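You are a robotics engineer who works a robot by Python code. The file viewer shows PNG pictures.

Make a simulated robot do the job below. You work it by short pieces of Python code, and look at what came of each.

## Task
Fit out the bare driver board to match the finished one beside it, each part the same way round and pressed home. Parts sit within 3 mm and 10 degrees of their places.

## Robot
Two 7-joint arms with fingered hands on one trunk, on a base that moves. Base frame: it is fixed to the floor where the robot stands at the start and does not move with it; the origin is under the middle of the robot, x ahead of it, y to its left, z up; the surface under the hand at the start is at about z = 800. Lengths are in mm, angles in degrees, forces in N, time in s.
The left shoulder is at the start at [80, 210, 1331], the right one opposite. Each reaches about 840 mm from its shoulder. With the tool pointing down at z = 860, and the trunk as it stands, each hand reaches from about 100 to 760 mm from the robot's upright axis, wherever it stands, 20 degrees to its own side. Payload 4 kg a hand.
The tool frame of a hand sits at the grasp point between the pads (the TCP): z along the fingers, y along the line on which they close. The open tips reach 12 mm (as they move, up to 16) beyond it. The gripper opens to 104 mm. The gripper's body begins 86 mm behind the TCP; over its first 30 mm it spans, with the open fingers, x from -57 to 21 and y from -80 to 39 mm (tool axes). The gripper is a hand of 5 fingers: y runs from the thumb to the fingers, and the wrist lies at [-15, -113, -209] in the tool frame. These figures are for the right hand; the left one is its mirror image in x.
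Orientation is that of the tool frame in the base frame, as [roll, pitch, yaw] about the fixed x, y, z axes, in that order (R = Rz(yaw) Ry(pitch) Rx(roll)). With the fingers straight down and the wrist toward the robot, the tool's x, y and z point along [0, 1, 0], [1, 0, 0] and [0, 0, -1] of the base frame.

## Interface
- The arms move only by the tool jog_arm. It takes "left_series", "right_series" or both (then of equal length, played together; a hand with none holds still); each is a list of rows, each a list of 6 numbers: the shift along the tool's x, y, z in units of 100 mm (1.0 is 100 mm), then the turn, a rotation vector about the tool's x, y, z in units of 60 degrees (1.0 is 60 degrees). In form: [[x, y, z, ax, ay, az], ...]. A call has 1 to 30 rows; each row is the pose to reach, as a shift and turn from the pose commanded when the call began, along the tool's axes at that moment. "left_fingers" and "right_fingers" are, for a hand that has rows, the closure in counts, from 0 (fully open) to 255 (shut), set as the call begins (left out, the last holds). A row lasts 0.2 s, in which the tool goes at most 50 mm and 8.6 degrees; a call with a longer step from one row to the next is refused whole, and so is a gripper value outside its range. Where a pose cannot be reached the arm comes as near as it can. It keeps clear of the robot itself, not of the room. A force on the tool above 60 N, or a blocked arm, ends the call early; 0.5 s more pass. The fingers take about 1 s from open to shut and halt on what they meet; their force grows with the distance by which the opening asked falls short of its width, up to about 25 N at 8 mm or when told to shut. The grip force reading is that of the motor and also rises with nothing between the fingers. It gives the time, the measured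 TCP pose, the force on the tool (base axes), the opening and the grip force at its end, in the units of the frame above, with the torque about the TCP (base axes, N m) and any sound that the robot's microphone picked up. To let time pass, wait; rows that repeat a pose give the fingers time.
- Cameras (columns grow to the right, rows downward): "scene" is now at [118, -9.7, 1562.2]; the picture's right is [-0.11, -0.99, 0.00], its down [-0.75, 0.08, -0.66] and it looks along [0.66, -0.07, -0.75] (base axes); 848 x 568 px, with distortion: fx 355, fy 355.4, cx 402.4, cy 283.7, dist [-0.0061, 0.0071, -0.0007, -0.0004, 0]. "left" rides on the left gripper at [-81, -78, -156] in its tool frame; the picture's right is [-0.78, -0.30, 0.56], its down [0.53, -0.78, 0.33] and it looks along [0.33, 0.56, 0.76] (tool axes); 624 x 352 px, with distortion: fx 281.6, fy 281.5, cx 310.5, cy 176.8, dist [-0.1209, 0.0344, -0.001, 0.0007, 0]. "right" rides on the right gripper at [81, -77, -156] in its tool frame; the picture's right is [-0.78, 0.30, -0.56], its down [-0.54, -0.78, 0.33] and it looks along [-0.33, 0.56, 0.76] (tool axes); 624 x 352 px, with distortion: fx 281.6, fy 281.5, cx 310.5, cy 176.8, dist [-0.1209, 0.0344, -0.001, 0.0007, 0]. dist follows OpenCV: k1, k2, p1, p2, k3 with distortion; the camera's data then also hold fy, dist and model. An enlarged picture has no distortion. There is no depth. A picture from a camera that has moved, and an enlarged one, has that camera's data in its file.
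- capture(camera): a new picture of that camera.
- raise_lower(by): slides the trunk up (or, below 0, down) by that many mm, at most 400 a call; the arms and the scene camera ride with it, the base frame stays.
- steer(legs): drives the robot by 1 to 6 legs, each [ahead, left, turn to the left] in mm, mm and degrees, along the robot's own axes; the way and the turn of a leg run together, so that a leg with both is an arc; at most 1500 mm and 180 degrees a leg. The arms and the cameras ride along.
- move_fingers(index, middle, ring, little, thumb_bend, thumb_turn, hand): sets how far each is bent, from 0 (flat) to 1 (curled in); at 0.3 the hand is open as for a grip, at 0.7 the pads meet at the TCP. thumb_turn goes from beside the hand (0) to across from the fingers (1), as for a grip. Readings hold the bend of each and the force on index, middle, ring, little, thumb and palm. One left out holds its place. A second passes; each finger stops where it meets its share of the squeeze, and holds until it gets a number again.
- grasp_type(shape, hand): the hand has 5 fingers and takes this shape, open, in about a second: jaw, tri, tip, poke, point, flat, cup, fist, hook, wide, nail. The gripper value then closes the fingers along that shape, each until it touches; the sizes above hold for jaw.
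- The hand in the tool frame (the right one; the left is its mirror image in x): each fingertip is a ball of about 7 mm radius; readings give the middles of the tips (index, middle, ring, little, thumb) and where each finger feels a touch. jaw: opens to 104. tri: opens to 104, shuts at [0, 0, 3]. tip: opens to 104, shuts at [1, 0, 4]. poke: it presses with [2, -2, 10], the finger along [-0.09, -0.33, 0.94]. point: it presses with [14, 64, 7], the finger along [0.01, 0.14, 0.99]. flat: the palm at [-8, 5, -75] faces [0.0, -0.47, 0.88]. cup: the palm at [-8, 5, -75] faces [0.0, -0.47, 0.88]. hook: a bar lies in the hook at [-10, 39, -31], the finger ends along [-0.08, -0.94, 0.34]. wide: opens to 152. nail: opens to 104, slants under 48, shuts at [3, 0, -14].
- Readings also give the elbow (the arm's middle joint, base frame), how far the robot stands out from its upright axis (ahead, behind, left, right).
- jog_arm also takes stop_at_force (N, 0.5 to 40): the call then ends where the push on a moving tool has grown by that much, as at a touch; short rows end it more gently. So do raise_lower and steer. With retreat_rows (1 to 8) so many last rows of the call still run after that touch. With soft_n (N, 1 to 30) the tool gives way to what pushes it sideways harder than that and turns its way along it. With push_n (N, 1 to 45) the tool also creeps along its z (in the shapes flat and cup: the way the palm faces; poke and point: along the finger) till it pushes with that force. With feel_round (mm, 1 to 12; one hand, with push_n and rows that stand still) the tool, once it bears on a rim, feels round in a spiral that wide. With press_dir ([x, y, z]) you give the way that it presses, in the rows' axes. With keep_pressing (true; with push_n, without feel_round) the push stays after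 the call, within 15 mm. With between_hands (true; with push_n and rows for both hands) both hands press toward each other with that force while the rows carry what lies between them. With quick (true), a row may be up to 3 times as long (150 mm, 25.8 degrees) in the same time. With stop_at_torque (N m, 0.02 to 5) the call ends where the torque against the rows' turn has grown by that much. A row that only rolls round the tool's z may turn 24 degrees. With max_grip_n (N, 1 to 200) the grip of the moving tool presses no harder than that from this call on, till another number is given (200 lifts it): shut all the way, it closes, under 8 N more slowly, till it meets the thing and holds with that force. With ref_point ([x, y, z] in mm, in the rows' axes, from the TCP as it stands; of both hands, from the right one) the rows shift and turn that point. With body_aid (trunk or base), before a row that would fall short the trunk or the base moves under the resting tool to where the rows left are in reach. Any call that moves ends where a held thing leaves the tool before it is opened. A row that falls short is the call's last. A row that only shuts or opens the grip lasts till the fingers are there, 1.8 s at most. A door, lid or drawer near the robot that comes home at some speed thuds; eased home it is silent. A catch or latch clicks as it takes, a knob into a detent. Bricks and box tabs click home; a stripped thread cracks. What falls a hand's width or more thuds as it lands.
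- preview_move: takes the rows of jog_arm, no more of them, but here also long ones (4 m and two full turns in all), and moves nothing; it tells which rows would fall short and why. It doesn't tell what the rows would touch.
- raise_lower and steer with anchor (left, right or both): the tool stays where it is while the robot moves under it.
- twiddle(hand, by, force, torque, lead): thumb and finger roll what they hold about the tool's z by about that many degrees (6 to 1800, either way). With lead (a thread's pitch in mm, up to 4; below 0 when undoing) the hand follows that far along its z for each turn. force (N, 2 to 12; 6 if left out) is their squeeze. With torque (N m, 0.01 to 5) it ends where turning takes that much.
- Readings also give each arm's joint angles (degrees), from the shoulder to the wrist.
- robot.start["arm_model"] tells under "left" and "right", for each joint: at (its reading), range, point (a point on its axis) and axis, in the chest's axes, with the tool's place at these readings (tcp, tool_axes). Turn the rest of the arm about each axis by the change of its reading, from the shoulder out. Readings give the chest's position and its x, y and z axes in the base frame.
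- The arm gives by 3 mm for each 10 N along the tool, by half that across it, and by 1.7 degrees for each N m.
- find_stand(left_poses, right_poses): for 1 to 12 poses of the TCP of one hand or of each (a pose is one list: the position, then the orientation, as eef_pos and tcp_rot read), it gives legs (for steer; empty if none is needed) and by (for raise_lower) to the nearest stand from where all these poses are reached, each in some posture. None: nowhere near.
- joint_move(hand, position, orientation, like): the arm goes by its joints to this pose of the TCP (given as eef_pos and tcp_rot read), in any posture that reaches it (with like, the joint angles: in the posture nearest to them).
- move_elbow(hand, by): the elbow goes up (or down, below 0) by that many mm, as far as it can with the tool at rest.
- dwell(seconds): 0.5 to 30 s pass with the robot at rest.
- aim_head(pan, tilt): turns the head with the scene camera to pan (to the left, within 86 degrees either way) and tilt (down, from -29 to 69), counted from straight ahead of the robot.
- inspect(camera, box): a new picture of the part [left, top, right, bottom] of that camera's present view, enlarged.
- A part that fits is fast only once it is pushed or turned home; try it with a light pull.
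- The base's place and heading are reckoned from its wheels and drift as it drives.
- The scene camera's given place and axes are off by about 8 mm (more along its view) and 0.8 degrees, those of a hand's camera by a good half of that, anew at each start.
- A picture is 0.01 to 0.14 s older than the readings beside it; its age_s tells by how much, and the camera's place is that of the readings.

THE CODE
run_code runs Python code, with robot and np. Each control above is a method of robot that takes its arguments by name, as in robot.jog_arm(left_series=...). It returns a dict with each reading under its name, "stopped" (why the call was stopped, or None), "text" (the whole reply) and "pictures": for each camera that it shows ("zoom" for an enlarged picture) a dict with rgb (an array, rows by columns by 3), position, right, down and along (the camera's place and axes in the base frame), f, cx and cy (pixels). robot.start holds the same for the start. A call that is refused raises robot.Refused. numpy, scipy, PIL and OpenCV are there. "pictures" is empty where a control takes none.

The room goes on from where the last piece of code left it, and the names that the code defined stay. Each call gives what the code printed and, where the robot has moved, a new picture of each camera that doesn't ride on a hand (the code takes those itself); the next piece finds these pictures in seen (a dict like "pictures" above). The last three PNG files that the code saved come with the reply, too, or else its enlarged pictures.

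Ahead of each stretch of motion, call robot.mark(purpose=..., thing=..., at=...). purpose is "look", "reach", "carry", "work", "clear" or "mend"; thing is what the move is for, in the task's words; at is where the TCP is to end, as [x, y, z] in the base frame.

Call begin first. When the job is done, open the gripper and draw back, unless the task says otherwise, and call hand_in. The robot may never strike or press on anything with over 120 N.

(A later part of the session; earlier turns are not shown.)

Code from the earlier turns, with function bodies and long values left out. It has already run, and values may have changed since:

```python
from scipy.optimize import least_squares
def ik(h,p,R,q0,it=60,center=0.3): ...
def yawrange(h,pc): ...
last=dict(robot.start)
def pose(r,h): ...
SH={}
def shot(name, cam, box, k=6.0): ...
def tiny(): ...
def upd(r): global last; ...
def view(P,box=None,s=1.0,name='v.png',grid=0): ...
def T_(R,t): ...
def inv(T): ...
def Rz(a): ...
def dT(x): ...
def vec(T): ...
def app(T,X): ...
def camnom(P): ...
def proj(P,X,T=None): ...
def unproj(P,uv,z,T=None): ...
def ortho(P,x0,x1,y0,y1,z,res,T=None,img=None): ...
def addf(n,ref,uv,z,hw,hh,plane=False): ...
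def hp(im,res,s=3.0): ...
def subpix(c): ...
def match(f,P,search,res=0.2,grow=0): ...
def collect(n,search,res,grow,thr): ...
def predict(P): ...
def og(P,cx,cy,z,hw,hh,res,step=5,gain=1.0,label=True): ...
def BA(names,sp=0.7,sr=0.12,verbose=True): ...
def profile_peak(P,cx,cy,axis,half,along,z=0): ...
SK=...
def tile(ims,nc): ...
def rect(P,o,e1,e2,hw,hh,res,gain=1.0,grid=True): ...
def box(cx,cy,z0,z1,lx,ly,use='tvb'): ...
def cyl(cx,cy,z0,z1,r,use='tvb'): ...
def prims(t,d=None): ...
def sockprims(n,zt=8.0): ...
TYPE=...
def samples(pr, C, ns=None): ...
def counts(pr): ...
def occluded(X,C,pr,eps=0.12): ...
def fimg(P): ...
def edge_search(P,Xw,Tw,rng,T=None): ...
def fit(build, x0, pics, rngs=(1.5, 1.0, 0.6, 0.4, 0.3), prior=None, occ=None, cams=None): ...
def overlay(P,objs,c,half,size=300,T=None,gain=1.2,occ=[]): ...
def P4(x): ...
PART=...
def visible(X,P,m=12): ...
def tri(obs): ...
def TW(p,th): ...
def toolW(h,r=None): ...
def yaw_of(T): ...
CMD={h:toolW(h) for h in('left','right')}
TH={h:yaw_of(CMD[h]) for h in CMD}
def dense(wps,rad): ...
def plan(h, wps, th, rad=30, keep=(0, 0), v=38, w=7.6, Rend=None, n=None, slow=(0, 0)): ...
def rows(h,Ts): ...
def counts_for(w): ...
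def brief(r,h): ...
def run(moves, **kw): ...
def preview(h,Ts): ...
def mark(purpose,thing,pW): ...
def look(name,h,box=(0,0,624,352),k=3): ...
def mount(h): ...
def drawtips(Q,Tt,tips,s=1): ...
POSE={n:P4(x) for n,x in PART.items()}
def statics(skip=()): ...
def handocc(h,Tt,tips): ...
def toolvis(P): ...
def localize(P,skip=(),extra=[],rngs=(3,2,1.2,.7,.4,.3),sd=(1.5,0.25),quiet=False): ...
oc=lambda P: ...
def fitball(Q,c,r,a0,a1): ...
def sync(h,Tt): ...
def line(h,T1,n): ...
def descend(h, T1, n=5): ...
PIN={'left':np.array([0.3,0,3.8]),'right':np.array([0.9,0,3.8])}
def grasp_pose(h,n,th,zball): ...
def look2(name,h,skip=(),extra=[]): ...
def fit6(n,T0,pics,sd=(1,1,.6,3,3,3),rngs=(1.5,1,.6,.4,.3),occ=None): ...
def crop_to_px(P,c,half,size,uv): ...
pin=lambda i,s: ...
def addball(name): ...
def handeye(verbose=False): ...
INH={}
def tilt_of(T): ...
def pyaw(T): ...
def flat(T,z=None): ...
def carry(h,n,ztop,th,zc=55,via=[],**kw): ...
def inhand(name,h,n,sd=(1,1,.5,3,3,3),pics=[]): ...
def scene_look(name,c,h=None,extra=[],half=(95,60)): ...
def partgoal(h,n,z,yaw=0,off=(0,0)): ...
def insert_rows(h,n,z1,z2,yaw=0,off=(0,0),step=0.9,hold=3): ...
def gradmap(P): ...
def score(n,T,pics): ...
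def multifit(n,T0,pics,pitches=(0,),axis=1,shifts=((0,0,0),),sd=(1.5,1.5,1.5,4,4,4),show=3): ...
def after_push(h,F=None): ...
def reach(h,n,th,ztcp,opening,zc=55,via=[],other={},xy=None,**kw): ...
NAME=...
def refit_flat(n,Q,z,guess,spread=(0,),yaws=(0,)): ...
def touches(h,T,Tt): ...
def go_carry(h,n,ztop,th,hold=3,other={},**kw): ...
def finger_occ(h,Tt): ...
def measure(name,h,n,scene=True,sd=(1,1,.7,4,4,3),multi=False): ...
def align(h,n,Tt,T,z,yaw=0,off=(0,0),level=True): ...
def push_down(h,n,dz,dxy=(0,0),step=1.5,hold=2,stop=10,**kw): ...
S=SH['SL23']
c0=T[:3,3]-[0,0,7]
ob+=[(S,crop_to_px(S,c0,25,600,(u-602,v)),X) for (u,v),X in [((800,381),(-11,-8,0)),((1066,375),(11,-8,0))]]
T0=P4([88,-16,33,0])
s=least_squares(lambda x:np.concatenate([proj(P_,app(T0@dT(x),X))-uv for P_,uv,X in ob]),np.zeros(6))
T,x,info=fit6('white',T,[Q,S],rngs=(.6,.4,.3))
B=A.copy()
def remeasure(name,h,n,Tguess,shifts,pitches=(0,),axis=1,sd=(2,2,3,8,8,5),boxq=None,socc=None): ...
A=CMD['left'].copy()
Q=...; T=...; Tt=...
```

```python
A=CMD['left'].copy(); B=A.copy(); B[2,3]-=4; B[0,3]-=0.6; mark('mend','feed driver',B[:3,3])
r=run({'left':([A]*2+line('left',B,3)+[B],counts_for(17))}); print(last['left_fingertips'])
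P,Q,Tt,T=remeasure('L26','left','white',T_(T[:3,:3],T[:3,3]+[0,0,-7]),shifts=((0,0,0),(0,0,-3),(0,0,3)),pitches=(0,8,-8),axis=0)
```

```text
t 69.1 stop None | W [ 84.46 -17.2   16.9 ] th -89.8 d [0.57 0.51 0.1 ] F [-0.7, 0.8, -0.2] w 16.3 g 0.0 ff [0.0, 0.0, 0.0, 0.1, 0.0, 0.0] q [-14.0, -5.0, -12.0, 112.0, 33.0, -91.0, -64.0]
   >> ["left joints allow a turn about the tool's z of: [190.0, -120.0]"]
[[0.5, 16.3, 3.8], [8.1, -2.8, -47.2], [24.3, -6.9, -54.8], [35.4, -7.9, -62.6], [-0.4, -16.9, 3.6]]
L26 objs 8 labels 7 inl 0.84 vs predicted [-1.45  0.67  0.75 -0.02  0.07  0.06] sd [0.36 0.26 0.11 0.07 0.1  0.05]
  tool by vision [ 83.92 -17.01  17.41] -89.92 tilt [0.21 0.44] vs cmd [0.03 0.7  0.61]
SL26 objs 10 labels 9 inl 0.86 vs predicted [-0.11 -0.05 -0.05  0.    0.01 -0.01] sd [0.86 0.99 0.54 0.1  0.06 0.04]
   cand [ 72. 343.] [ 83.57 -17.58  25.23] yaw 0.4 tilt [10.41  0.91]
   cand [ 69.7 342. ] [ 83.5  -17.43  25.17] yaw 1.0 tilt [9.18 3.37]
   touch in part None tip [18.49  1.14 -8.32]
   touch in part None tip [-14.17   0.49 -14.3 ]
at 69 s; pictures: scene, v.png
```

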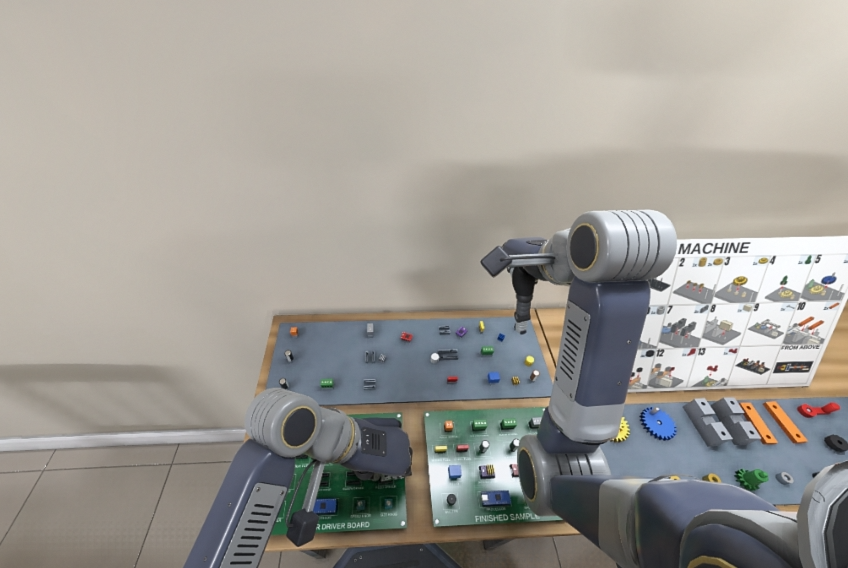

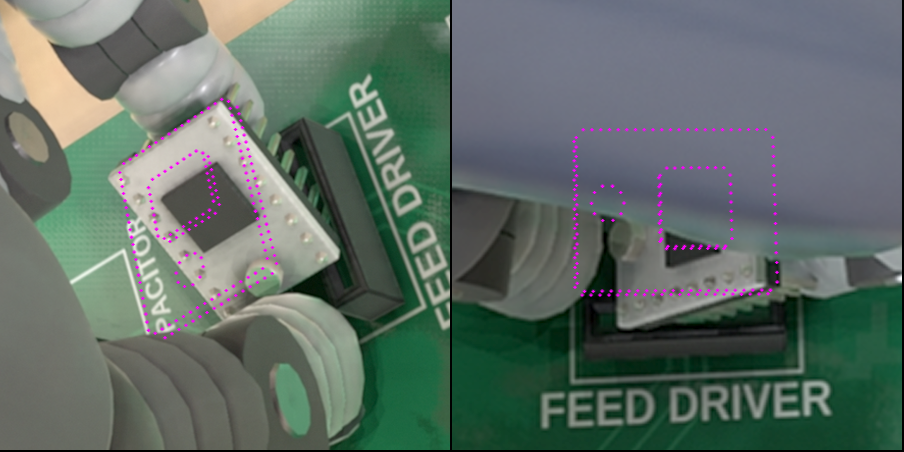

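```python
c0=T[:3,3]-[0,0,7]; S=SH['SL26']
ob=[(Q,crop_to_px(Q,c0,25,450,uv),X) for uv,X in [((222,100),(11,-8,0)),((110,178),(11,8,0)),((337,260),(-11,-8,0)),((262,280),(-7.9,0.1,2)),((205,166),(6,-3.9,1)),((161,196),(6,3.9,1)),((256,217),(-1.9,-3.9,1)),((209,250),(-1.9,3.9,1))]]
ob+=[(S,crop_to_px(S,c0,25,450,(u-452,v)),X) for (u,v),X in [((619,327),(-11,-8,0)),((768,280),(11,-8,0))]]
T0=P4([84,-18,20,0])@dT([0,0,0,0,-35,0]); s=least_squares(lambda x:np.concatenate([proj(P_,app(T0@dT(x),X))-uv for P_,uv,X in ob]),np.zeros(6)); T=T0@dT(s.x); print(s.x,np.abs(s.fun).max())
T,x,info=fit6('white',T,[Q,S],rngs=(.6,.4,.3)); print(T[:3,3],pyaw(T),np.degrees(np.arcsin(T[:2,2])),info); touches('left',T,Tt)
print('pin tips',app(T,[[9,6.5,-10.8],[9,-6.5,-10.8],[-9,6.5,-10.8],[-9,-6.5,-10.8]])); print('header corners',app(T,[[-11,6.5,-4.1],[-11,-6.5,-4.1],[-11,0,0],[11,0,0]]));print('tips W',app(Tt,last['left_fingertips'][0]),app(Tt,last['left_fingertips'][4]))
view(tile([overlay(Q,[(T,prims('drv'))],T[:3,3]-[0,0,3],20,size=600,gain=1.6),overlay(S,[(T,prims('drv'))],T[:3,3]-[0,0,5],20,size=600,gain=1.8)],2));
```

```text
[-0.72  0.8  -2.63 -1.26 -5.04  2.48] 8.294979825491453
[ 84.67 -17.29  17.83] 3.1770662049629372 [-41.31  -0.47] {'sd': array([0.06, 0.09, 0.19, 0.6 , 0.73, 0.4 ]), 'inl': 0.7952661757227302, 'n': 207.4763587331287}
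   touch in part None tip [  8.97   0.35 -13.4 ]
   touch in part None tip [-15.93   0.62   8.57]
pin tips [[ 98.31 -10.33  15.52]
 [ 98.79 -23.32  15.8 ]
 [ 84.81 -11.08   3.64]
 [ 85.28 -24.07   3.92]]
header corners [[ 78.88 -11.22   7.35]
 [ 79.36 -24.21   7.63]
 [ 76.41 -17.74  10.57]
 [ 92.92 -16.83  25.09]]
tips W [100.23 -16.46  13.67] [ 67.03 -17.41  13.74]
at 69 s; pictures: v.png
```

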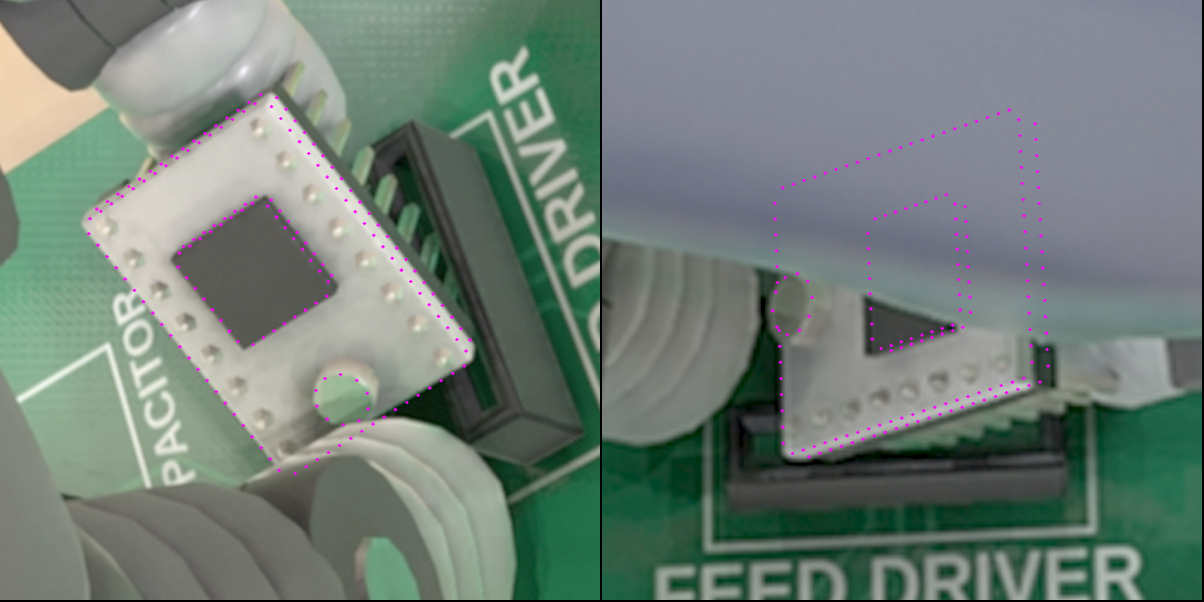

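```python
A=CMD['left'].copy(); B=A.copy(); B[2,3]+=11; B[1,3]-=0.8; mark('mend','feed driver',B[:3,3])
r=run({'left':([A]*2+line('left',B,4)+[B],counts_for(33))}); print(last['left_fingertips'])
P,Q,Tt,T=remeasure('L27','left','white',T@dT([0.5,0,-1,0,8,0]),shifts=((0,0,0),(2,0,-1),(-2,0,0)),pitches=(0,8,-8),axis=1,socc=[(P4([84,-18,30,0]),[box(0,18,20,22,60,40)])])
print(np.degrees(np.arcsin(T[:2,2]))); print('pin tips',app(T,[[9,6.5,-10.8],[9,-6.5,-10.8],[-9,6.5,-10.8],[-9,-6.5,-10.8]])); print('header corners',app(T,[[-11,6.5,-4.1],[-11,-6.5,-4.1],[-11,0,0],[11,0,0]]))
```

```text
t 71.2 stop None | W [ 84.61 -17.89  27.4 ] th -90.0 d [ 0.72  0.62 -0.4 ] F [0.1, -0.6, -0.4] w 31.7 g 0.1 ff [0.0, 0.1, 0.0, 0.1, 0.0, 0.0] q [-14.0, -4.0, -12.0, 113.0, 33.0, -93.0, -62.0]
   >> ["left joints allow a turn about the tool's z of: [190.0, -120.0]"]
[[0.4, 23.7, 3.8], [8.1, -2.8, -47.2], [24.3, -6.9, -54.8], [35.4, -7.9, -62.6], [0.1, -24.8, 3.2]]
L27 objs 10 labels 8 inl 0.83 vs predicted [-1.52 -0.09  0.84 -0.01  0.03  0.03] sd [0.38 0.25 0.12 0.07 0.1  0.05]
  tool by vision [ 84.79 -17.92  27.61] -89.93 tilt [0.2  0.44] vs cmd [ 0.9   0.59 -0.19]
SL27 objs 10 labels 9 inl 0.86 vs predicted [-0.03 -0.06 -0.02 -0.    0.   -0.  ] sd [0.86 0.98 0.53 0.1  0.06 0.04]
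   cand [201.1 299. ] [ 86.7  -17.75  16.88] yaw 0.4 tilt [-26.94  -0.1 ]
   cand [200.6 299. ] [ 86.7  -17.75  16.89] yaw 0.4 tilt [-26.94  -0.11]
   touch in part None tip [22.54  0.14 -4.06]
   touch in part None tip [-20.06   0.08  19.13]
[-28.05  -0.1 ]
pin tips [[ 99.69 -11.17  11.58]
 [ 99.77 -24.17  11.59]
 [ 83.8  -11.28   3.11]
 [ 83.88 -24.28   3.13]]
header corners [[ 78.88 -11.31   8.09]
 [ 78.97 -24.31   8.1 ]
 [ 77.   -17.82  11.71]
 [ 96.41 -17.68  22.06]]
at 71 s; pictures: scene, v.png
```

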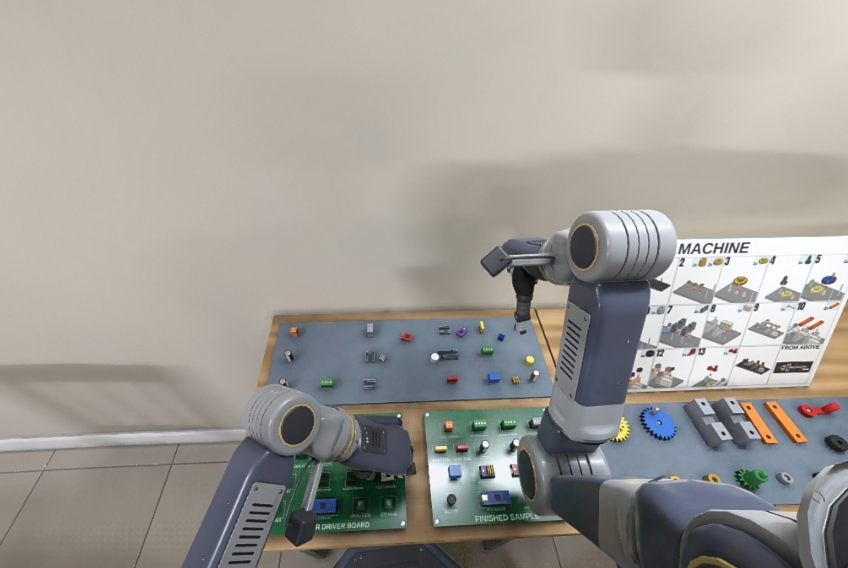

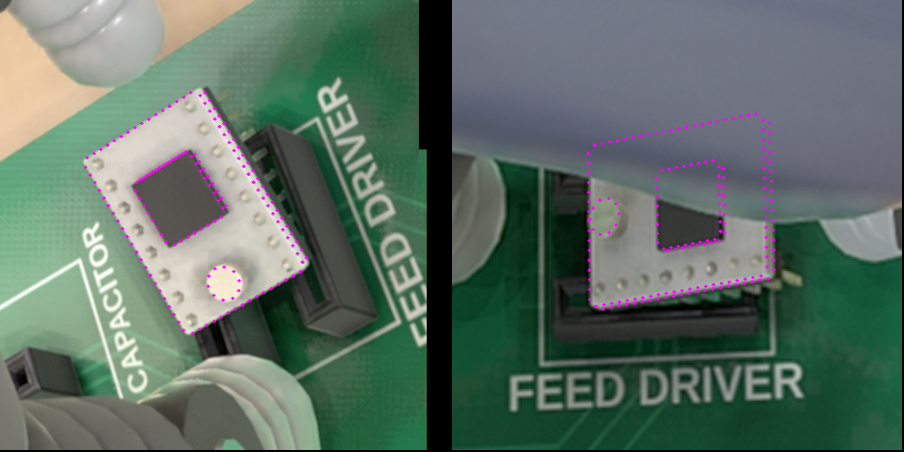

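```python
sync('left',Tt); tip=np.array([-0.2,23.7,3.9])
def at_tip(p,th=-90,tip=tip):
    Tg=TW([0,0,0],th); Tg[:3,3]=np.array(p)-Tg[:3,:3]@tip; return Tg
A=at_tip([104,-17.8,25.6]); Ts=line('left',A,2)+[at_tip(np.array([104,-17.8,25.6])+a*np.array([-7.2,0,-4.8])) for a in np.linspace(0,1,8)[1:]]; Ts+=[Ts[-1]]*2
mark('mend','feed driver',Ts[-1][:3,3]); r=run({'left':(Ts,None)},stop_at_force=6); print(r.get('left_mean force'))
P,Q,Tt,T=remeasure('L28','left','white',P4([83,-18,16,0])@dT([0,0,0,0,-15,0]),shifts=((0,0,0),(1.5,0,0),(0,0,2)),pitches=(0,8,-8),axis=1,socc=[(P4([84,-18,30,0]),[box(0,18,20,22,60,40)])])
print(np.degrees(np.arcsin(T[:2,2]))); print('pin tips',app(T,[[9,6.5,-10.8],[9,-6.5,-10.8],[-9,6.5,-10.8],[-9,-6.5,-10.8]])); print('header corners',app(T,[[-11,6.5,-4.1],[-11,-6.5,-4.1],[-11,0,0],[11,0,0]]))
```

```text
t 73.9 stop None | W [ 72.69 -18.21  25.29] th -90.0 d [-0.41 -0.61  0.59] F [0.0, -1.1, 1.5] w 32.3 g 0.1 ff [2.5, 0.0, 0.0, 0.0, 0.1, 0.0] q [-13.0, -5.0, -10.0, 113.0, 34.0, -94.0, -65.0]
   >> ["left joints allow a turn about the tool's z of: [40.0, -120.0]"]
[-0.19, -1.41, 1.02]
L28 objs 11 labels 9 inl 0.82 vs predicted [-0.38 -0.13  1.03 -0.06  0.1   0.02] sd [0.33 0.25 0.12 0.07 0.08 0.04]
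  tool by vision [ 73.11 -17.94  25.12] -89.98 tilt [ 0.19 -0.11] vs cmd [ 0.01 -0.34  0.42]
SL28 objs 10 labels 11 inl 0.87 vs predicted [-0.13 -0.14 -0.04 -0.01  0.01 -0.01] sd [0.83 0.96 0.53 0.09 0.06 0.04]
   cand [164.3 316. ] [ 82.37 -17.85  15.77] yaw 0.0 tilt [-21.11  -2.15]
   cand [163.7 316. ] [ 82.38 -17.85  15.75] yaw 0.0 tilt [-21.02  -2.25]
   touch in part [10.63  0.44 -1.31] tip [16.8  -0.14 -0.91]
   touch in part None tip [-29.41   0.69  18.19]
[-21.62  -2.15]
pin tips [[ 94.62 -10.94   9.28]
 [ 94.81 -23.93   8.83]
 [ 77.89 -10.95   2.64]
 [ 78.08 -23.94   2.19]]
header corners [[ 73.56 -11.21   8.13]
 [ 73.75 -24.2    7.68]
 [ 72.15 -17.85  11.71]
 [ 92.6  -17.84  19.82]]
at 74 s; pictures: scene, v.png
```

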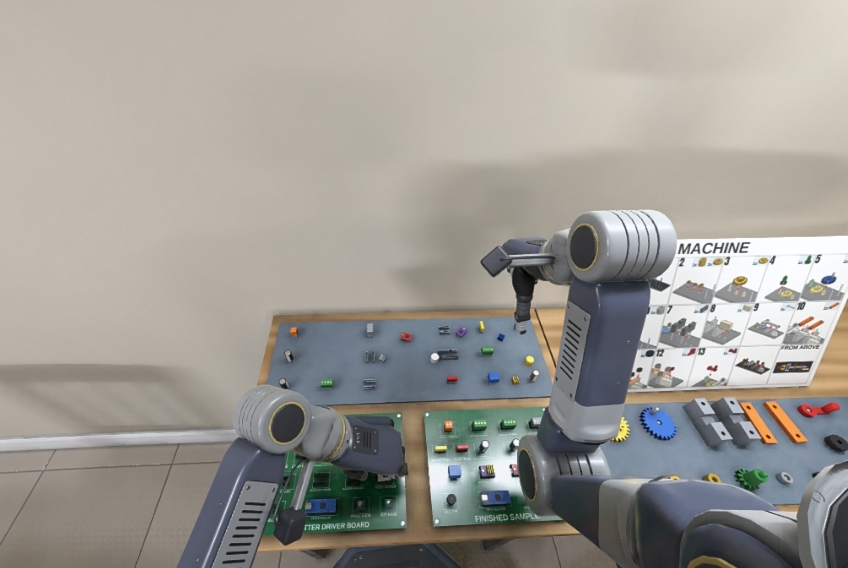

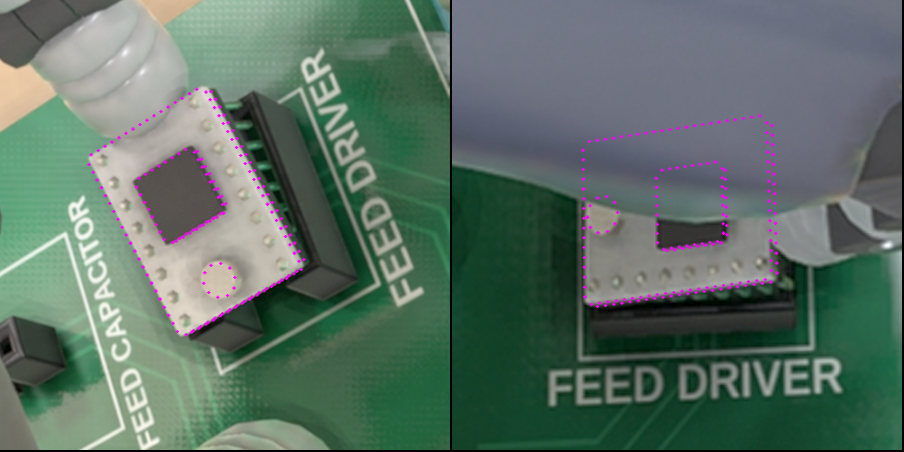

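```python
p0=app(CMD['left'],tip); Ts=[at_tip(p0+a*np.array([-2.8,0,-1.0])) for a in np.linspace(0,1,4)[1:]]; Ts+=[Ts[-1]]*2
mark('mend','feed driver',Ts[-1][:3,3]); r=run({'left':(Ts,None)},stop_at_force=6); print(r.get('left_mean force'))
def drvinfo(T): print(np.degrees(np.arcsin(T[:2,2]))); print('pin tips',app(T,[[9,6.5,-10.8],[9,-6.5,-10.8],[-9,6.5,-10.8],[-9,-6.5,-10.8]]).tolist().__repr__()[:0],app(T,[[9,0,-10.8],[-9,0,-10.8]]),'header corner, top ends',app(T,[[-11,0,-4.1],[-11,0,0],[11,0,0]]))
P,Q,Tt,T=remeasure('L29','left','white',T@dT([-1,0,0,0,2,0]),shifts=((0,0,0),(0,0,1.5)),pitches=(0,8),axis=1,socc=[(P4([84,-18,30,0]),[box(0,18,20,22,60,40)])]); drvinfo(T)
```

```text
t 75.4 stop None | W [ 72.75 -16.5   24.39] th -90.1 d [2.45 1.1  0.69] F [-0.5, -4.1, 2.6] w 32.5 g 0.1 ff [4.8, 0.0, 0.0, 0.0, 0.0, 0.1] q [-13.0, -5.0, -10.0, 113.0, 35.0, -94.0, -65.0]
   >> ["left joints allow a turn about the tool's z of: [40.0, -150.0]"]
[-0.95, -3.57, 2.06]
L29 objs 10 labels 9 inl 0.83 vs predicted [-2.39 -0.26  0.69 -0.03  0.11  0.05] sd [0.33 0.29 0.13 0.08 0.09 0.05]
  tool by vision [ 72.21 -17.48  25.08] -90.06 tilt [ 0.31 -0.06] vs cmd [1.91 0.12 1.38]
SL29 objs 10 labels 11 inl 0.87 vs predicted [-0.12 -0.08 -0.27  0.    0.01 -0.02] sd [0.84 0.96 0.52 0.09 0.06 0.04]
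   cand [179. 315.] [ 81.96 -17.77  16.25] yaw 0.2 tilt [-21.35  -0.89]
   cand [178.8 315. ] [ 81.96 -17.78  16.25] yaw 0.2 tilt [-21.34  -0.89]
   touch in part [10.45  0.21 -1.04] tip [16.17  0.18 -1.26]
   touch in part None tip [-29.99   0.81  17.97]
[-21.88  -0.89]
pin tips  [[ 94.34 -17.57   9.59]
 [ 77.64 -17.64   2.88]] header corner, top ends [[ 73.28 -17.75   8.35]
 [ 71.75 -17.82  12.15]
 [ 92.17 -17.73  20.35]]
at 75 s; pictures: scene, v.png
```

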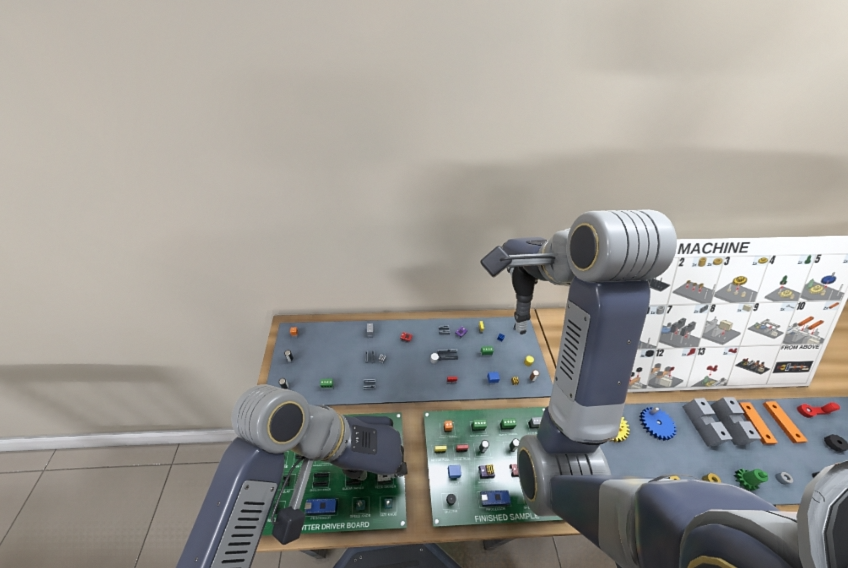

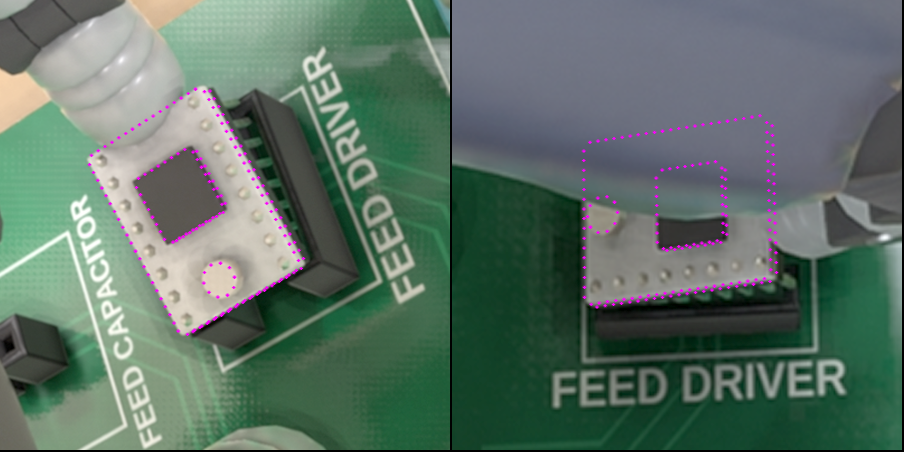

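```python
off=CMD['left'][:3,3]-app(CMD['left'],tip)
Ts=plan('left',[np.array(p)+off for p in ([97.5,-17.8,25],[95,-17.8,31],[87,-17.8,31],[87,-17.8,27.8])],-90,rad=4,v=7); mark('mend','feed driver',Ts[-1][:3,3]-[0,0,7])
r=run({'left':(Ts,None)})
r=run({'left':([CMD['left']]*10,None)},push_n=12); print(r.get('left_mean force'))
P,Q,Tt,T=remeasure('L30','left','white',P4([84,-18,14.5,0]),shifts=((0,0,0),(0,0,1.5),(0,0,-1.5)),pitches=(0,-10,-20),axis=1,socc=[(P4([84,-18,30,0]),[box(0,18,20,22,60,40)])]); drvinfo(T)
```

```text
t 77.1 stop None | W [ 64.08 -17.25  31.78] th -90.0 d [0.78 0.35 0.08] F [0.2, 0.5, -0.4] w 31.2 g 0.1 ff [0.1, 0.0, 0.0, 0.0, 0.1, 0.0] q [-12.0, -5.0, -9.0, 114.0, 35.0, -96.0, -66.0]
   >> ["left joints allow a turn about the tool's z of: [190.0, -150.0]"]
t 79.5 stop None | W [ 62.22 -17.72  19.78] th -90.0 d [ -1.08  -0.12 -11.92] F [-4.1, 2.1, 14.0] w 32.6 g 0.1 ff [3.7, 0.0, 0.1, 0.0, 10.6, 0.1] q [-12.0, -6.0, -9.0, 113.0, 34.0, -94.0, -68.0]
   >> ["left joints allow a turn about the tool's z of: [40.0, -130.0]"]
[-1.15, 0.73, 9.32]
L30 objs 10 labels 8 inl 0.83 vs predicted [-0.42  0.18  0.85 -0.02 -0.03  0.02] sd [0.31 0.35 0.11 0.09 0.08 0.06]
  tool by vision [ 62.44 -17.89  19.67] -89.99 tilt [-0.05  0.05] vs cmd [ -0.86  -0.29 -12.03]
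SL30 objs 10 labels 12 inl 0.88 vs predicted [-0.08 -0.29 -0.28 -0.02  0.01 -0.01] sd [0.83 0.93 0.52 0.09 0.06 0.04]
   cand [ 89.9 334. ] [ 84.75 -18.71  11.76] yaw -6.1 tilt [-14.34   0.37]
   cand [ 80.9 314. ] [ 83.47 -17.12  13.65] yaw 0.8 tilt [-36.27   6.88]
   touch in part [ 0.77  4.76 -4.23] tip [1.68 0.38 3.47]
   touch in part [-47.83  -0.33   9.69] tip [-44.28  -3.73  16.38]
[-14.49   0.37]
pin tips  [[ 96.12 -19.7    3.55]
 [ 78.79 -17.86  -0.94]] header corner, top ends [[ 75.18 -17.61   5.05]
 [ 74.16 -17.59   9.02]
 [ 95.34 -19.83  14.51]]
at 80 s; pictures: scene, v.png
```

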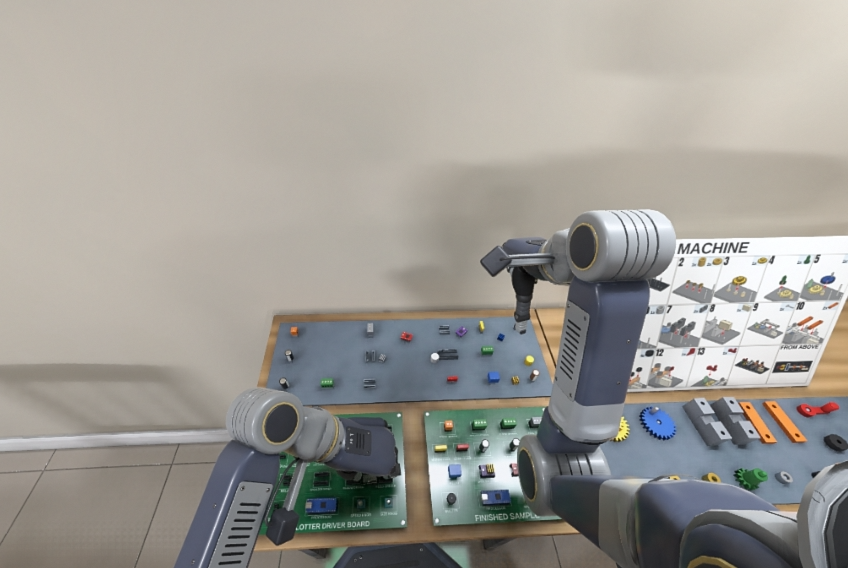

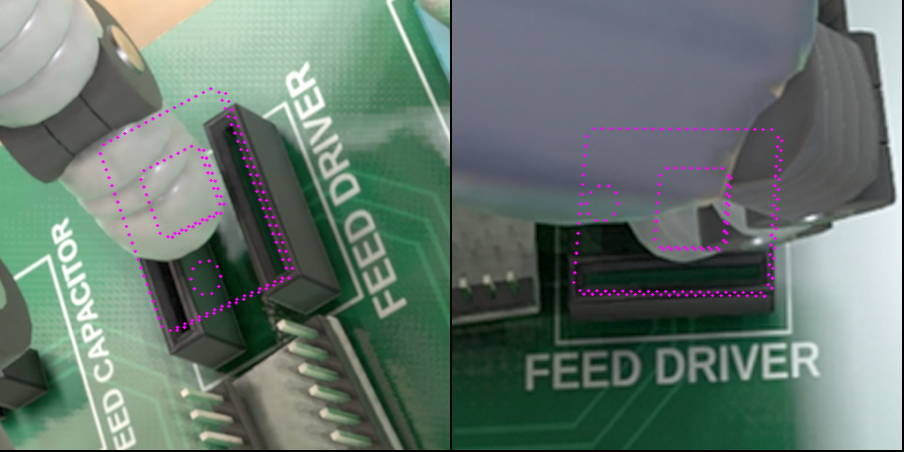

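```python
after_push('left'); A=TW([58,-17.6,40],-90); mark('mend','feed driver',A[:3,3])
r=run({'left':(plan('left',[[CMD['left'][0,3],-17.6,34],A[:3,3]],-90,rad=4,v=10)+[A],None)})
POSE['white']=None
P,Q,Tt=look2('L31','left',extra=[(P4([58,-18,12,0]),[box(0,0,-12,0,26,22)])]); Q=shot('L31b','left',[290,200,394,300],6); Q['T']=P['T']; Q['occ']=P['occ'][1:]
S=scene_look('SL31',np.array([30,-10,0.]),'left'); S['occ']=[]
view(tile([overlay(Q,[],np.array([58,-18,5.]),22,size=600,gain=1.4),overlay(S,[],np.array([58,-18,5.]),22,size=600,gain=1.6)],2));
```

```text
t 81.0 stop None | W [ 58.08 -16.46  40.98] th -90.0 d [0.08 1.14 0.98] F [0.9, -0.5, 0.6] w 31.9 g 0.2 ff [0.0, 0.0, 0.1, 0.1, 0.0, 0.0] q [-11.0, -4.0, -8.0, 116.0, 36.0, -99.0, -66.0]
   >> ["left joints allow a turn about the tool's z of: [30.0, -120.0]"]
L31 objs 12 labels 8 inl 0.78 vs predicted [-0.85  0.42 -0.22  0.02  0.13  0.04] sd [0.32 0.35 0.11 0.08 0.07 0.07]
  tool by vision [ 57.12 -17.92  40.43] -90.00 tilt [ 0.12 -0.13] vs cmd [-0.88 -0.32  0.43]
SL31 objs 8 labels 11 inl 0.88 vs predicted [ 0.31 -0.03  0.19 -0.01 -0.01  0.02] sd [0.99 0.94 0.57 0.09 0.07 0.05]
at 81 s; pictures: scene, v.png
```

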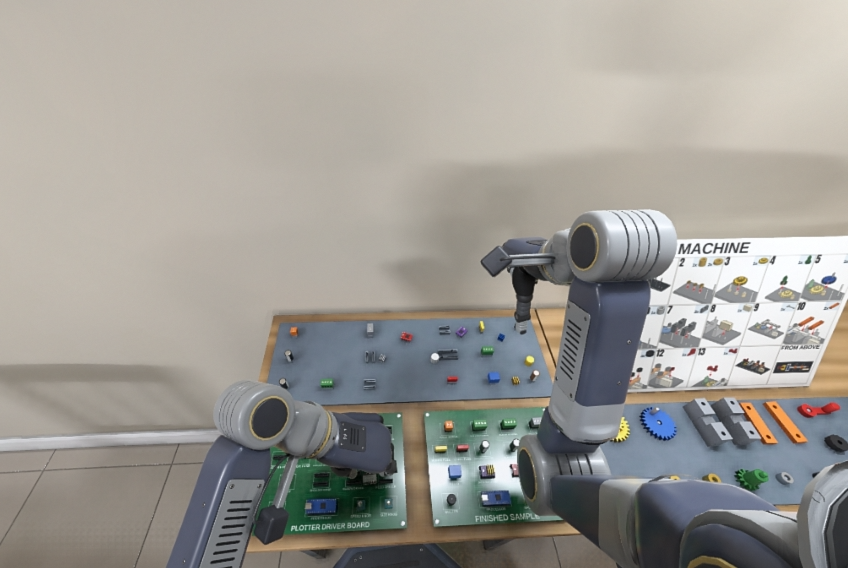

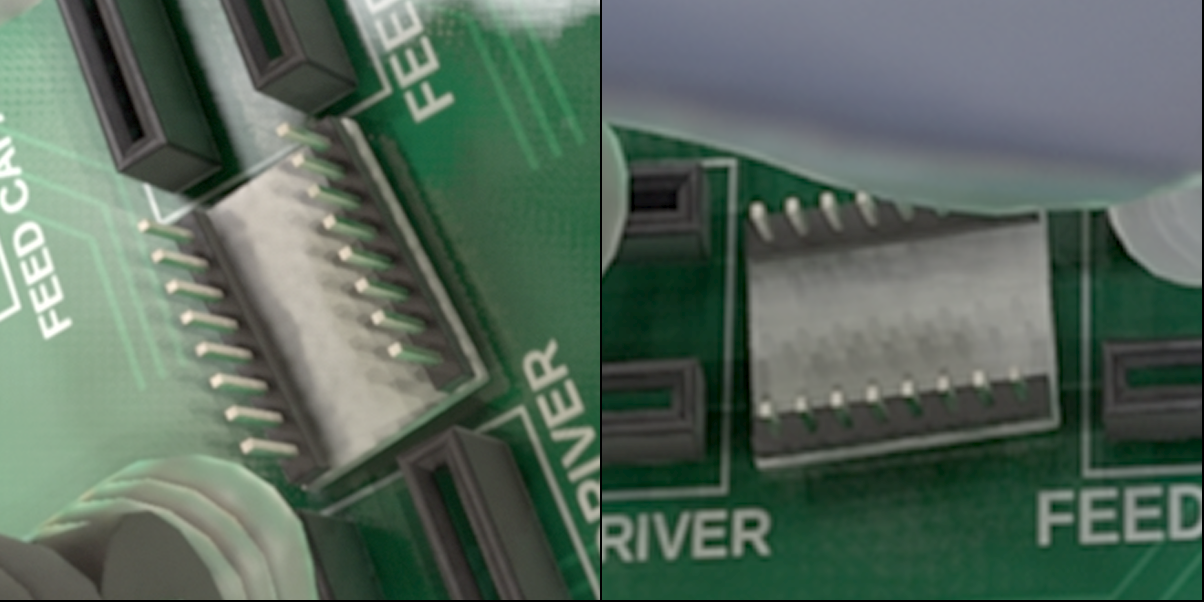

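```python
c0=np.array([58,-18,5.])
ob=[(Q,crop_to_px(Q,c0,22,600,uv),X) for uv,X in [((143,226),(-8.9,6.5,-10.8)),((247,446),(8.9,6.5,-10.8)),((283,129),(-8.9,-6.5,-10.8)),((394,349),(8.9,-6.5,-10.8))]]
ob+=[(S,crop_to_px(S,c0,22,600,(u-602,v)),X) for (u,v),X in [((766,409),(8.9,-6.5,-10.8)),((1015,373),(-8.9,-6.5,-10.8)),((758,209),(8.9,6.5,-10.8)),((756,463),(11,-8,-1.6)),((1058,422),(-11,-8,-1.6))]]
T0=P4([58,-18,1.6,5])@dT([0,0,0,0,180,0]); s=least_squares(lambda x:np.concatenate([proj(P_,app(T0@dT(x),X))-uv for P_,uv,X in ob]),np.zeros(6)); WHITE_UP=T0@dT(s.x); print(s.x,np.abs(s.fun).max()); print(WHITE_UP)
POSE['white']=WHITE_UP
def pv_seq(h,poses):
    # preview a chain of (position, yaw) through long rows
    Ts=[]; th=TH[h]; p=CMD[h][:3,3]
    for q,t in poses:
        k=max(1,int(np.ceil(abs(t-th)/45)))
        for a in np.arange(1,k+1)/k: Ts.append(TW(p+a*(np.array(q)-p),th+a*(t-th)))
        p=np.array(q,float); th=t
    return preview(h,Ts).split('\n')[0][:400]
print('A',pv_seq('left',[([-25,145,55],-90),([-25,145,15],-90),([-25,145,55],-90),([-20,55,55],90),([-20,55,18],90)]))
print('B',pv_seq('left',[([-25,145,55],90),([-25,145,15],90),([-25,145,55],90),([-20,55,55],-90),([-20,55,18],-90)]))
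print('C',pv_seq('left',[([-105,265,55],0),([-105,265,15],0),([-105,265,55],0),([-75,55,55],90),([-75,55,18],90)]))
print('D',pv_seq('left',[([55,265,55],0),([55,265,15],0),([55,265,55],0),([84,55,55],-90),([84,55,18],-90)]))
tiny()
```

```text
[ 0.12 -0.99 -0.21  0.05 -4.3   0.85] 0.9146863514123424
[[ -0.99  -0.07   0.07  57.97]
 [ -0.07   1.     0.01 -19.  ]
 [ -0.08  -0.    -1.     1.81]
 [  0.     0.     0.     1.  ]]
A every row is in reach
B every row is in reach
C every row is in reach
D every row is in reach
at 81 s; pictures: scene, t.png
```

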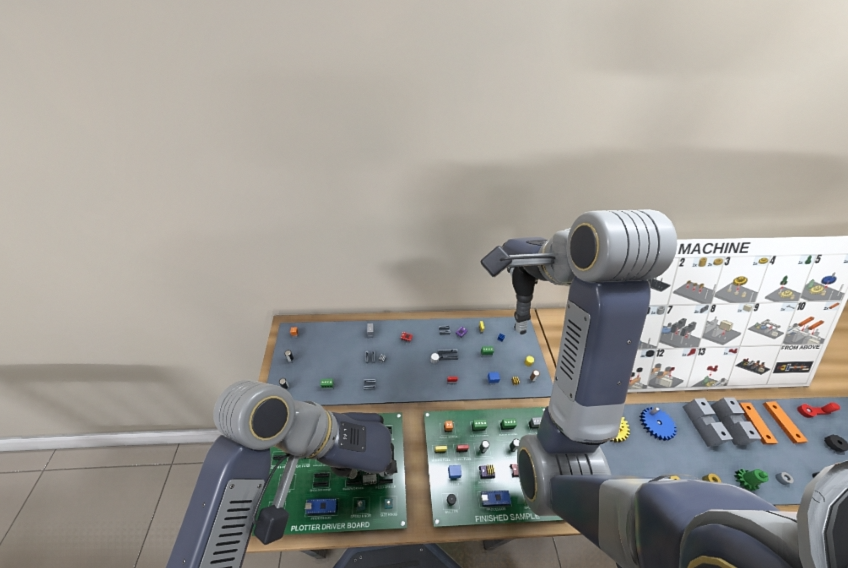

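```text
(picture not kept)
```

```python
PIN['left']=np.array([-0.4,-1.4,3.5])
def reach(h,n,th,zball,opening,zc=55,via=[],other={},hold=2,**kw):
    G=grasp_pose(h,n,th,zball); p0=CMD[h][:3,3]; p1=G[:3,3]; mark('reach',NAME[n],p1)
    Ts=plan(h,([[p0[0],p0[1],zc]] if p0[2]<zc-12 else [])+via+[[p1[0],p1[1],zc+8],p1],th,rad=22,keep=(18 if p0[2]<zc-12 else 0,22),slow=(0,12),**kw)
    pv=preview(h,Ts)
    if not pv.startswith('every row'): print(pv); raise RuntimeError('not in reach')
    return run({h:((Ts+[Ts[-1]]*hold)[:30],counts_for(opening)),**other})
def prelook(name,h,n,refit=True,show=True):
    P,Q,Tt=look2(name,h); Q['occ']=P['occ']; t=TYPE[n]; x0=np.array(PART[n],float)
    if refit:
        x,info=fit(lambda x:[(P4([x[0],x[1],x0[2],x[2]]),prims(t))],x0[[0,1,3]],[Q],rngs=(1,.6,.4,.3),occ=lambda P:P['occ'],prior=lambda x:(x-x0[[0,1,3]])/[1,1,3 if t not in('cap','buzz','knob') else .01]); print('  refit d',x-x0[[0,1,3]],'inl %.2f n %d'%(info['inl'],info['n']))
        PART[n]=np.array([x[0],x[1],x0[2],x[2]]); POSE[n]=P4(PART[n])
    print('  pinch centre in part',app(inv(POSE[n])@Tt,PIN[h]),'tips',last[h+'_fingertips'][0],last[h+'_fingertips'][4])
    if show: view(overlay(Q,[(POSE[n],prims(t))],POSE[n][:3,3]-[0,0,5],25,size=400,occ=Q['occ']))
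    else: tiny()
    return P,Q,Tt
sync('left',Tt)
r=reach('left','greenA',-90,12.7,35)
P,Q,Tt=prelook('L32','left','greenA')
```

```text
t 83.5 stop None | W [-25.67 145.73  17.07] th -90.0 d [-1.88  0.13  0.87] F [0.0, -0.2, 0.1] w 33.5 g 0.0 ff [0.0, 0.1, 0.0, 0.0, 0.0, 0.0] q [-1.0, 23.0, -2.0, 82.0, 39.0, -103.0, -83.0]
   >> ["left joints allow a turn about the tool's z of: [130.0, -170.0]"]
L32 objs 9 labels 3 inl 0.83 vs predicted [-2.06 -0.21  0.7   0.12 -0.01 -0.06] sd [0.33 0.43 0.13 0.11 0.1  0.08]
  tool by vision [-23.67 145.    17.58] -89.95 tilt [-0.23 -0.16] vs cmd [ 0.11 -0.6   1.38]
  refit d [-0.06 -0.12 -0.16] inl 0.97 n 147
  pinch centre in part [-0.16  0.5  -2.04] tips [0.2, 24.4, 4.1] [-0.5, -26.0, 3.5]
at 84 s; pictures: scene, v.png
```

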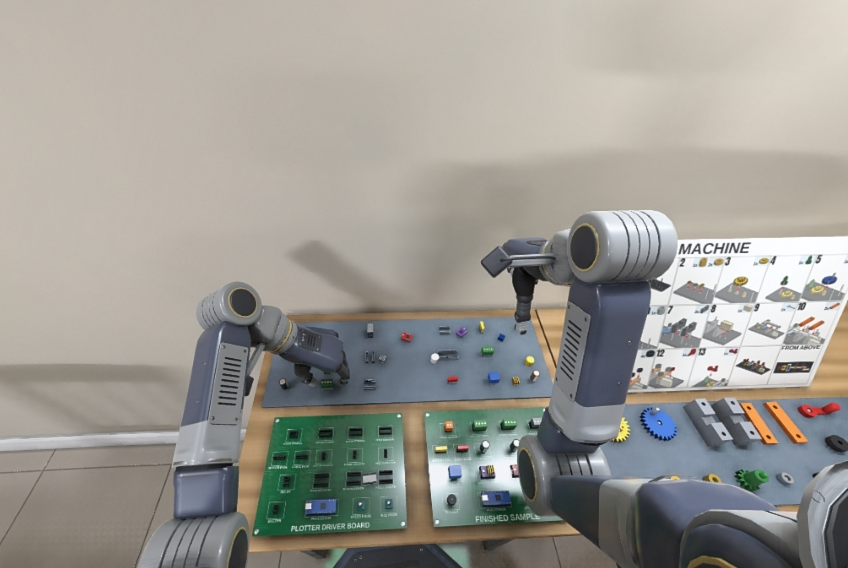

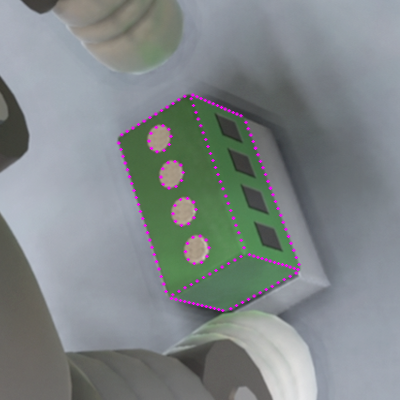

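```python
def grip(name,h,n,Tt,th,zball,force,width=None,tol=0.6):
    sync(h,Tt); G=grasp_pose(h,n,th,zball); mark('reach',NAME[n],G[:3,3])
    if np.linalg.norm(G[:3,3]-Tt[:3,3])>tol: run({h:([G]*2,None)})
    else: G=CMD[h]
    r=run({h:([G],255 if width is None else counts_for(width))},max_grip_n=force)
    P,Q,Tt=look2(name,h,skip=[n]); Q['occ']=P['occ']
    T,x,info=fit6(n,POSE[n],[Q],sd=(1,1,.3,3,3,3),rngs=(2,1.5,1,.6,.4,.3)); print('  moved',x,'inl %.2f n %d'%(info['inl'],info['n'])); touches(h,T,Tt)
    INH[h]=inv(Tt)@T; print('  in hand',INH[h][:3,3]); view(overlay(Q,[(T,prims(TYPE[n]))],T[:3,3]-[0,0,5],25,size=400,occ=Q['occ'])); return P,Q,Tt,T
P,Q,Tt,T=grip('L33','left','greenA',Tt,-90,12.5,12)
```

```text
t 84.1 stop None | W [-25.49 145.94  16.27] th -89.9 d [-1.64  0.46  0.27] F [-0.6, 0.4, 0.1] w 33.5 g 0.0 ff [0.0, 0.0, 0.0, 0.0, 0.1, 0.0] q [-0.0, 23.0, -2.0, 81.0, 39.0, -102.0, -84.0]
   >> ["left joints allow a turn about the tool's z of: [130.0, -270.0]"]
t 85.6 stop None | W [-25.09 145.98  16.17] th -90.0 d [-1.24  0.5   0.17] F [0.5, -0.5, -0.1] w 15.8 g 11.9 ff [11.5, 0.1, 0.1, 0.1, 10.9, 0.1] q [-0.0, 23.0, -2.0, 81.0, 39.0, -102.0, -84.0]
   >> ["left joints allow a turn about the tool's z of: [130.0, -270.0]"]
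L33 objs 8 labels 3 inl 0.84 vs predicted [-1.78  0.47  1.08  0.1   0.02  0.03] sd [0.33 0.46 0.14 0.12 0.1  0.09]
  tool by vision [-24.08 146.31  15.96] -89.93 tilt [0.16 0.14] vs cmd [-0.24  0.82 -0.04]
  moved [ 0.61  0.23 -0.06 -0.03  0.4  -1.78] inl 0.88 n 118
   touch in part [-10.8   -2.01  -4.05] tip [-14.42  -1.23  -4.37]
   touch in part [11.69 -1.17 -3.65] tip [16.48 -1.01 -2.93]
  in hand [-1.45 -1.77 -0.11]
at 86 s; pictures: scene, v.png
```

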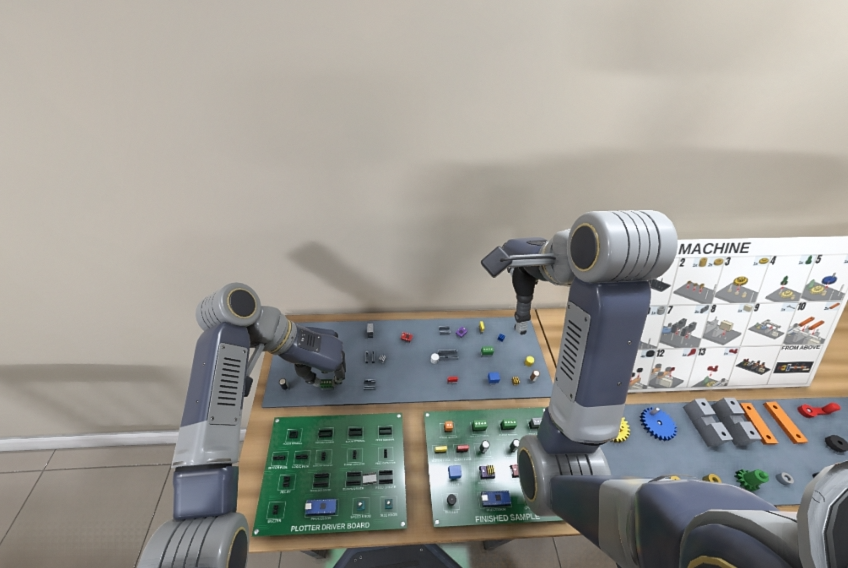

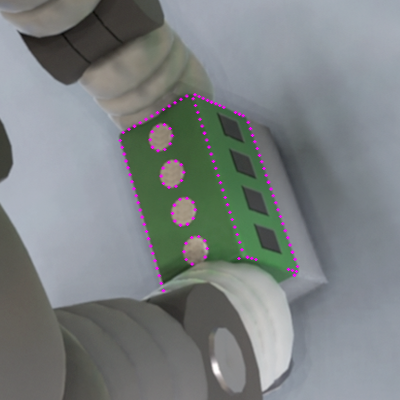

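```python
def lift(h,n,dz=12):
    T1=CMD[h].copy(); T1[2,3]+=dz; mark('carry',NAME[n],T1[:3,3]); T0=CMD[h]
    Ts=[T_(T0[:3,:3],T0[:3,3]+[0,0,dz*a]) for a in (0.15,0.5,1.0)]; POSE[n]=None; return Ts
def go_carry(h,n,ztop,th,hold=2,other={},zc=55,via=[],yaw=0,dz=11):
    L=lift(h,n,dz); keep=(CMD[h].copy(),TH[h]); CMD[h]=L[-1]
    Tg=P4([*SK[n],ztop,yaw])@inv(INH[h]); p0=CMD[h][:3,3]; p1=Tg[:3,3]; th=th+(yaw_of(Tg)-th+180)%360-180
    Ts=plan(h,[[p0[0],p0[1],zc]]+via+[[p1[0],p1[1],max(zc,p1[2]+14)],p1],th,rad=22,keep=(5,5),Rend=Tg[:3,:3],w=8.0,slow=(0,3)); CMD[h],TH[h]=keep
    allT=L+Ts+[Ts[-1]]*hold; pv=preview(h,allT[::2] if len(allT)>30 else allT)
    if not pv.startswith('every row'): print(pv); raise RuntimeError('not in reach')
    mark('carry',NAME[n],Ts[-1][:3,3])
    if len(allT)>30:
        r=run({h:(allT[:3],None)}); allT=allT[3:33]
        if r['stopped']: return r
    return run({h:(allT,None),**other})
INH['left']=inv(Tt)@P4([T[0,3],T[1,3],16.15,pyaw(T)])
r=go_carry('left','greenA',33,90)
P,Q,Tt,T=measure('L34','left','greenA')
```

```text
left hand would fall short: row 15, 16 (row 15: joint 7 at its end (1 is at the shoulder); short by 1.0 mm and 6.0 degrees; another posture of the arm reaches the last pose; with body_aid the robot looks for a place from which the rows are in reach)
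left fingertips at the last pose, as now bent (base frame): [[690.0, 140.0, 840.0], [681.0, 124.0, 897.0], [665.0, 121.0, 904.0], [654.0, 121.0, 910.0], [689.0, 109.0, 841.0]]
Traceback (most recent call last):
  File "code69", line 17, in <module>
    r=go_carry('left','greenA',33,90)
  File "code69", line 10, in go_carry
    if not pv.startswith('every row'): print(pv); raise RuntimeError('not in reach')
                                                  ^^^^^^^^^^^^^^^^^^^^^^^^^^^^^^^^^^
RuntimeError: not in reach
at 86 s; pictures: scene
```

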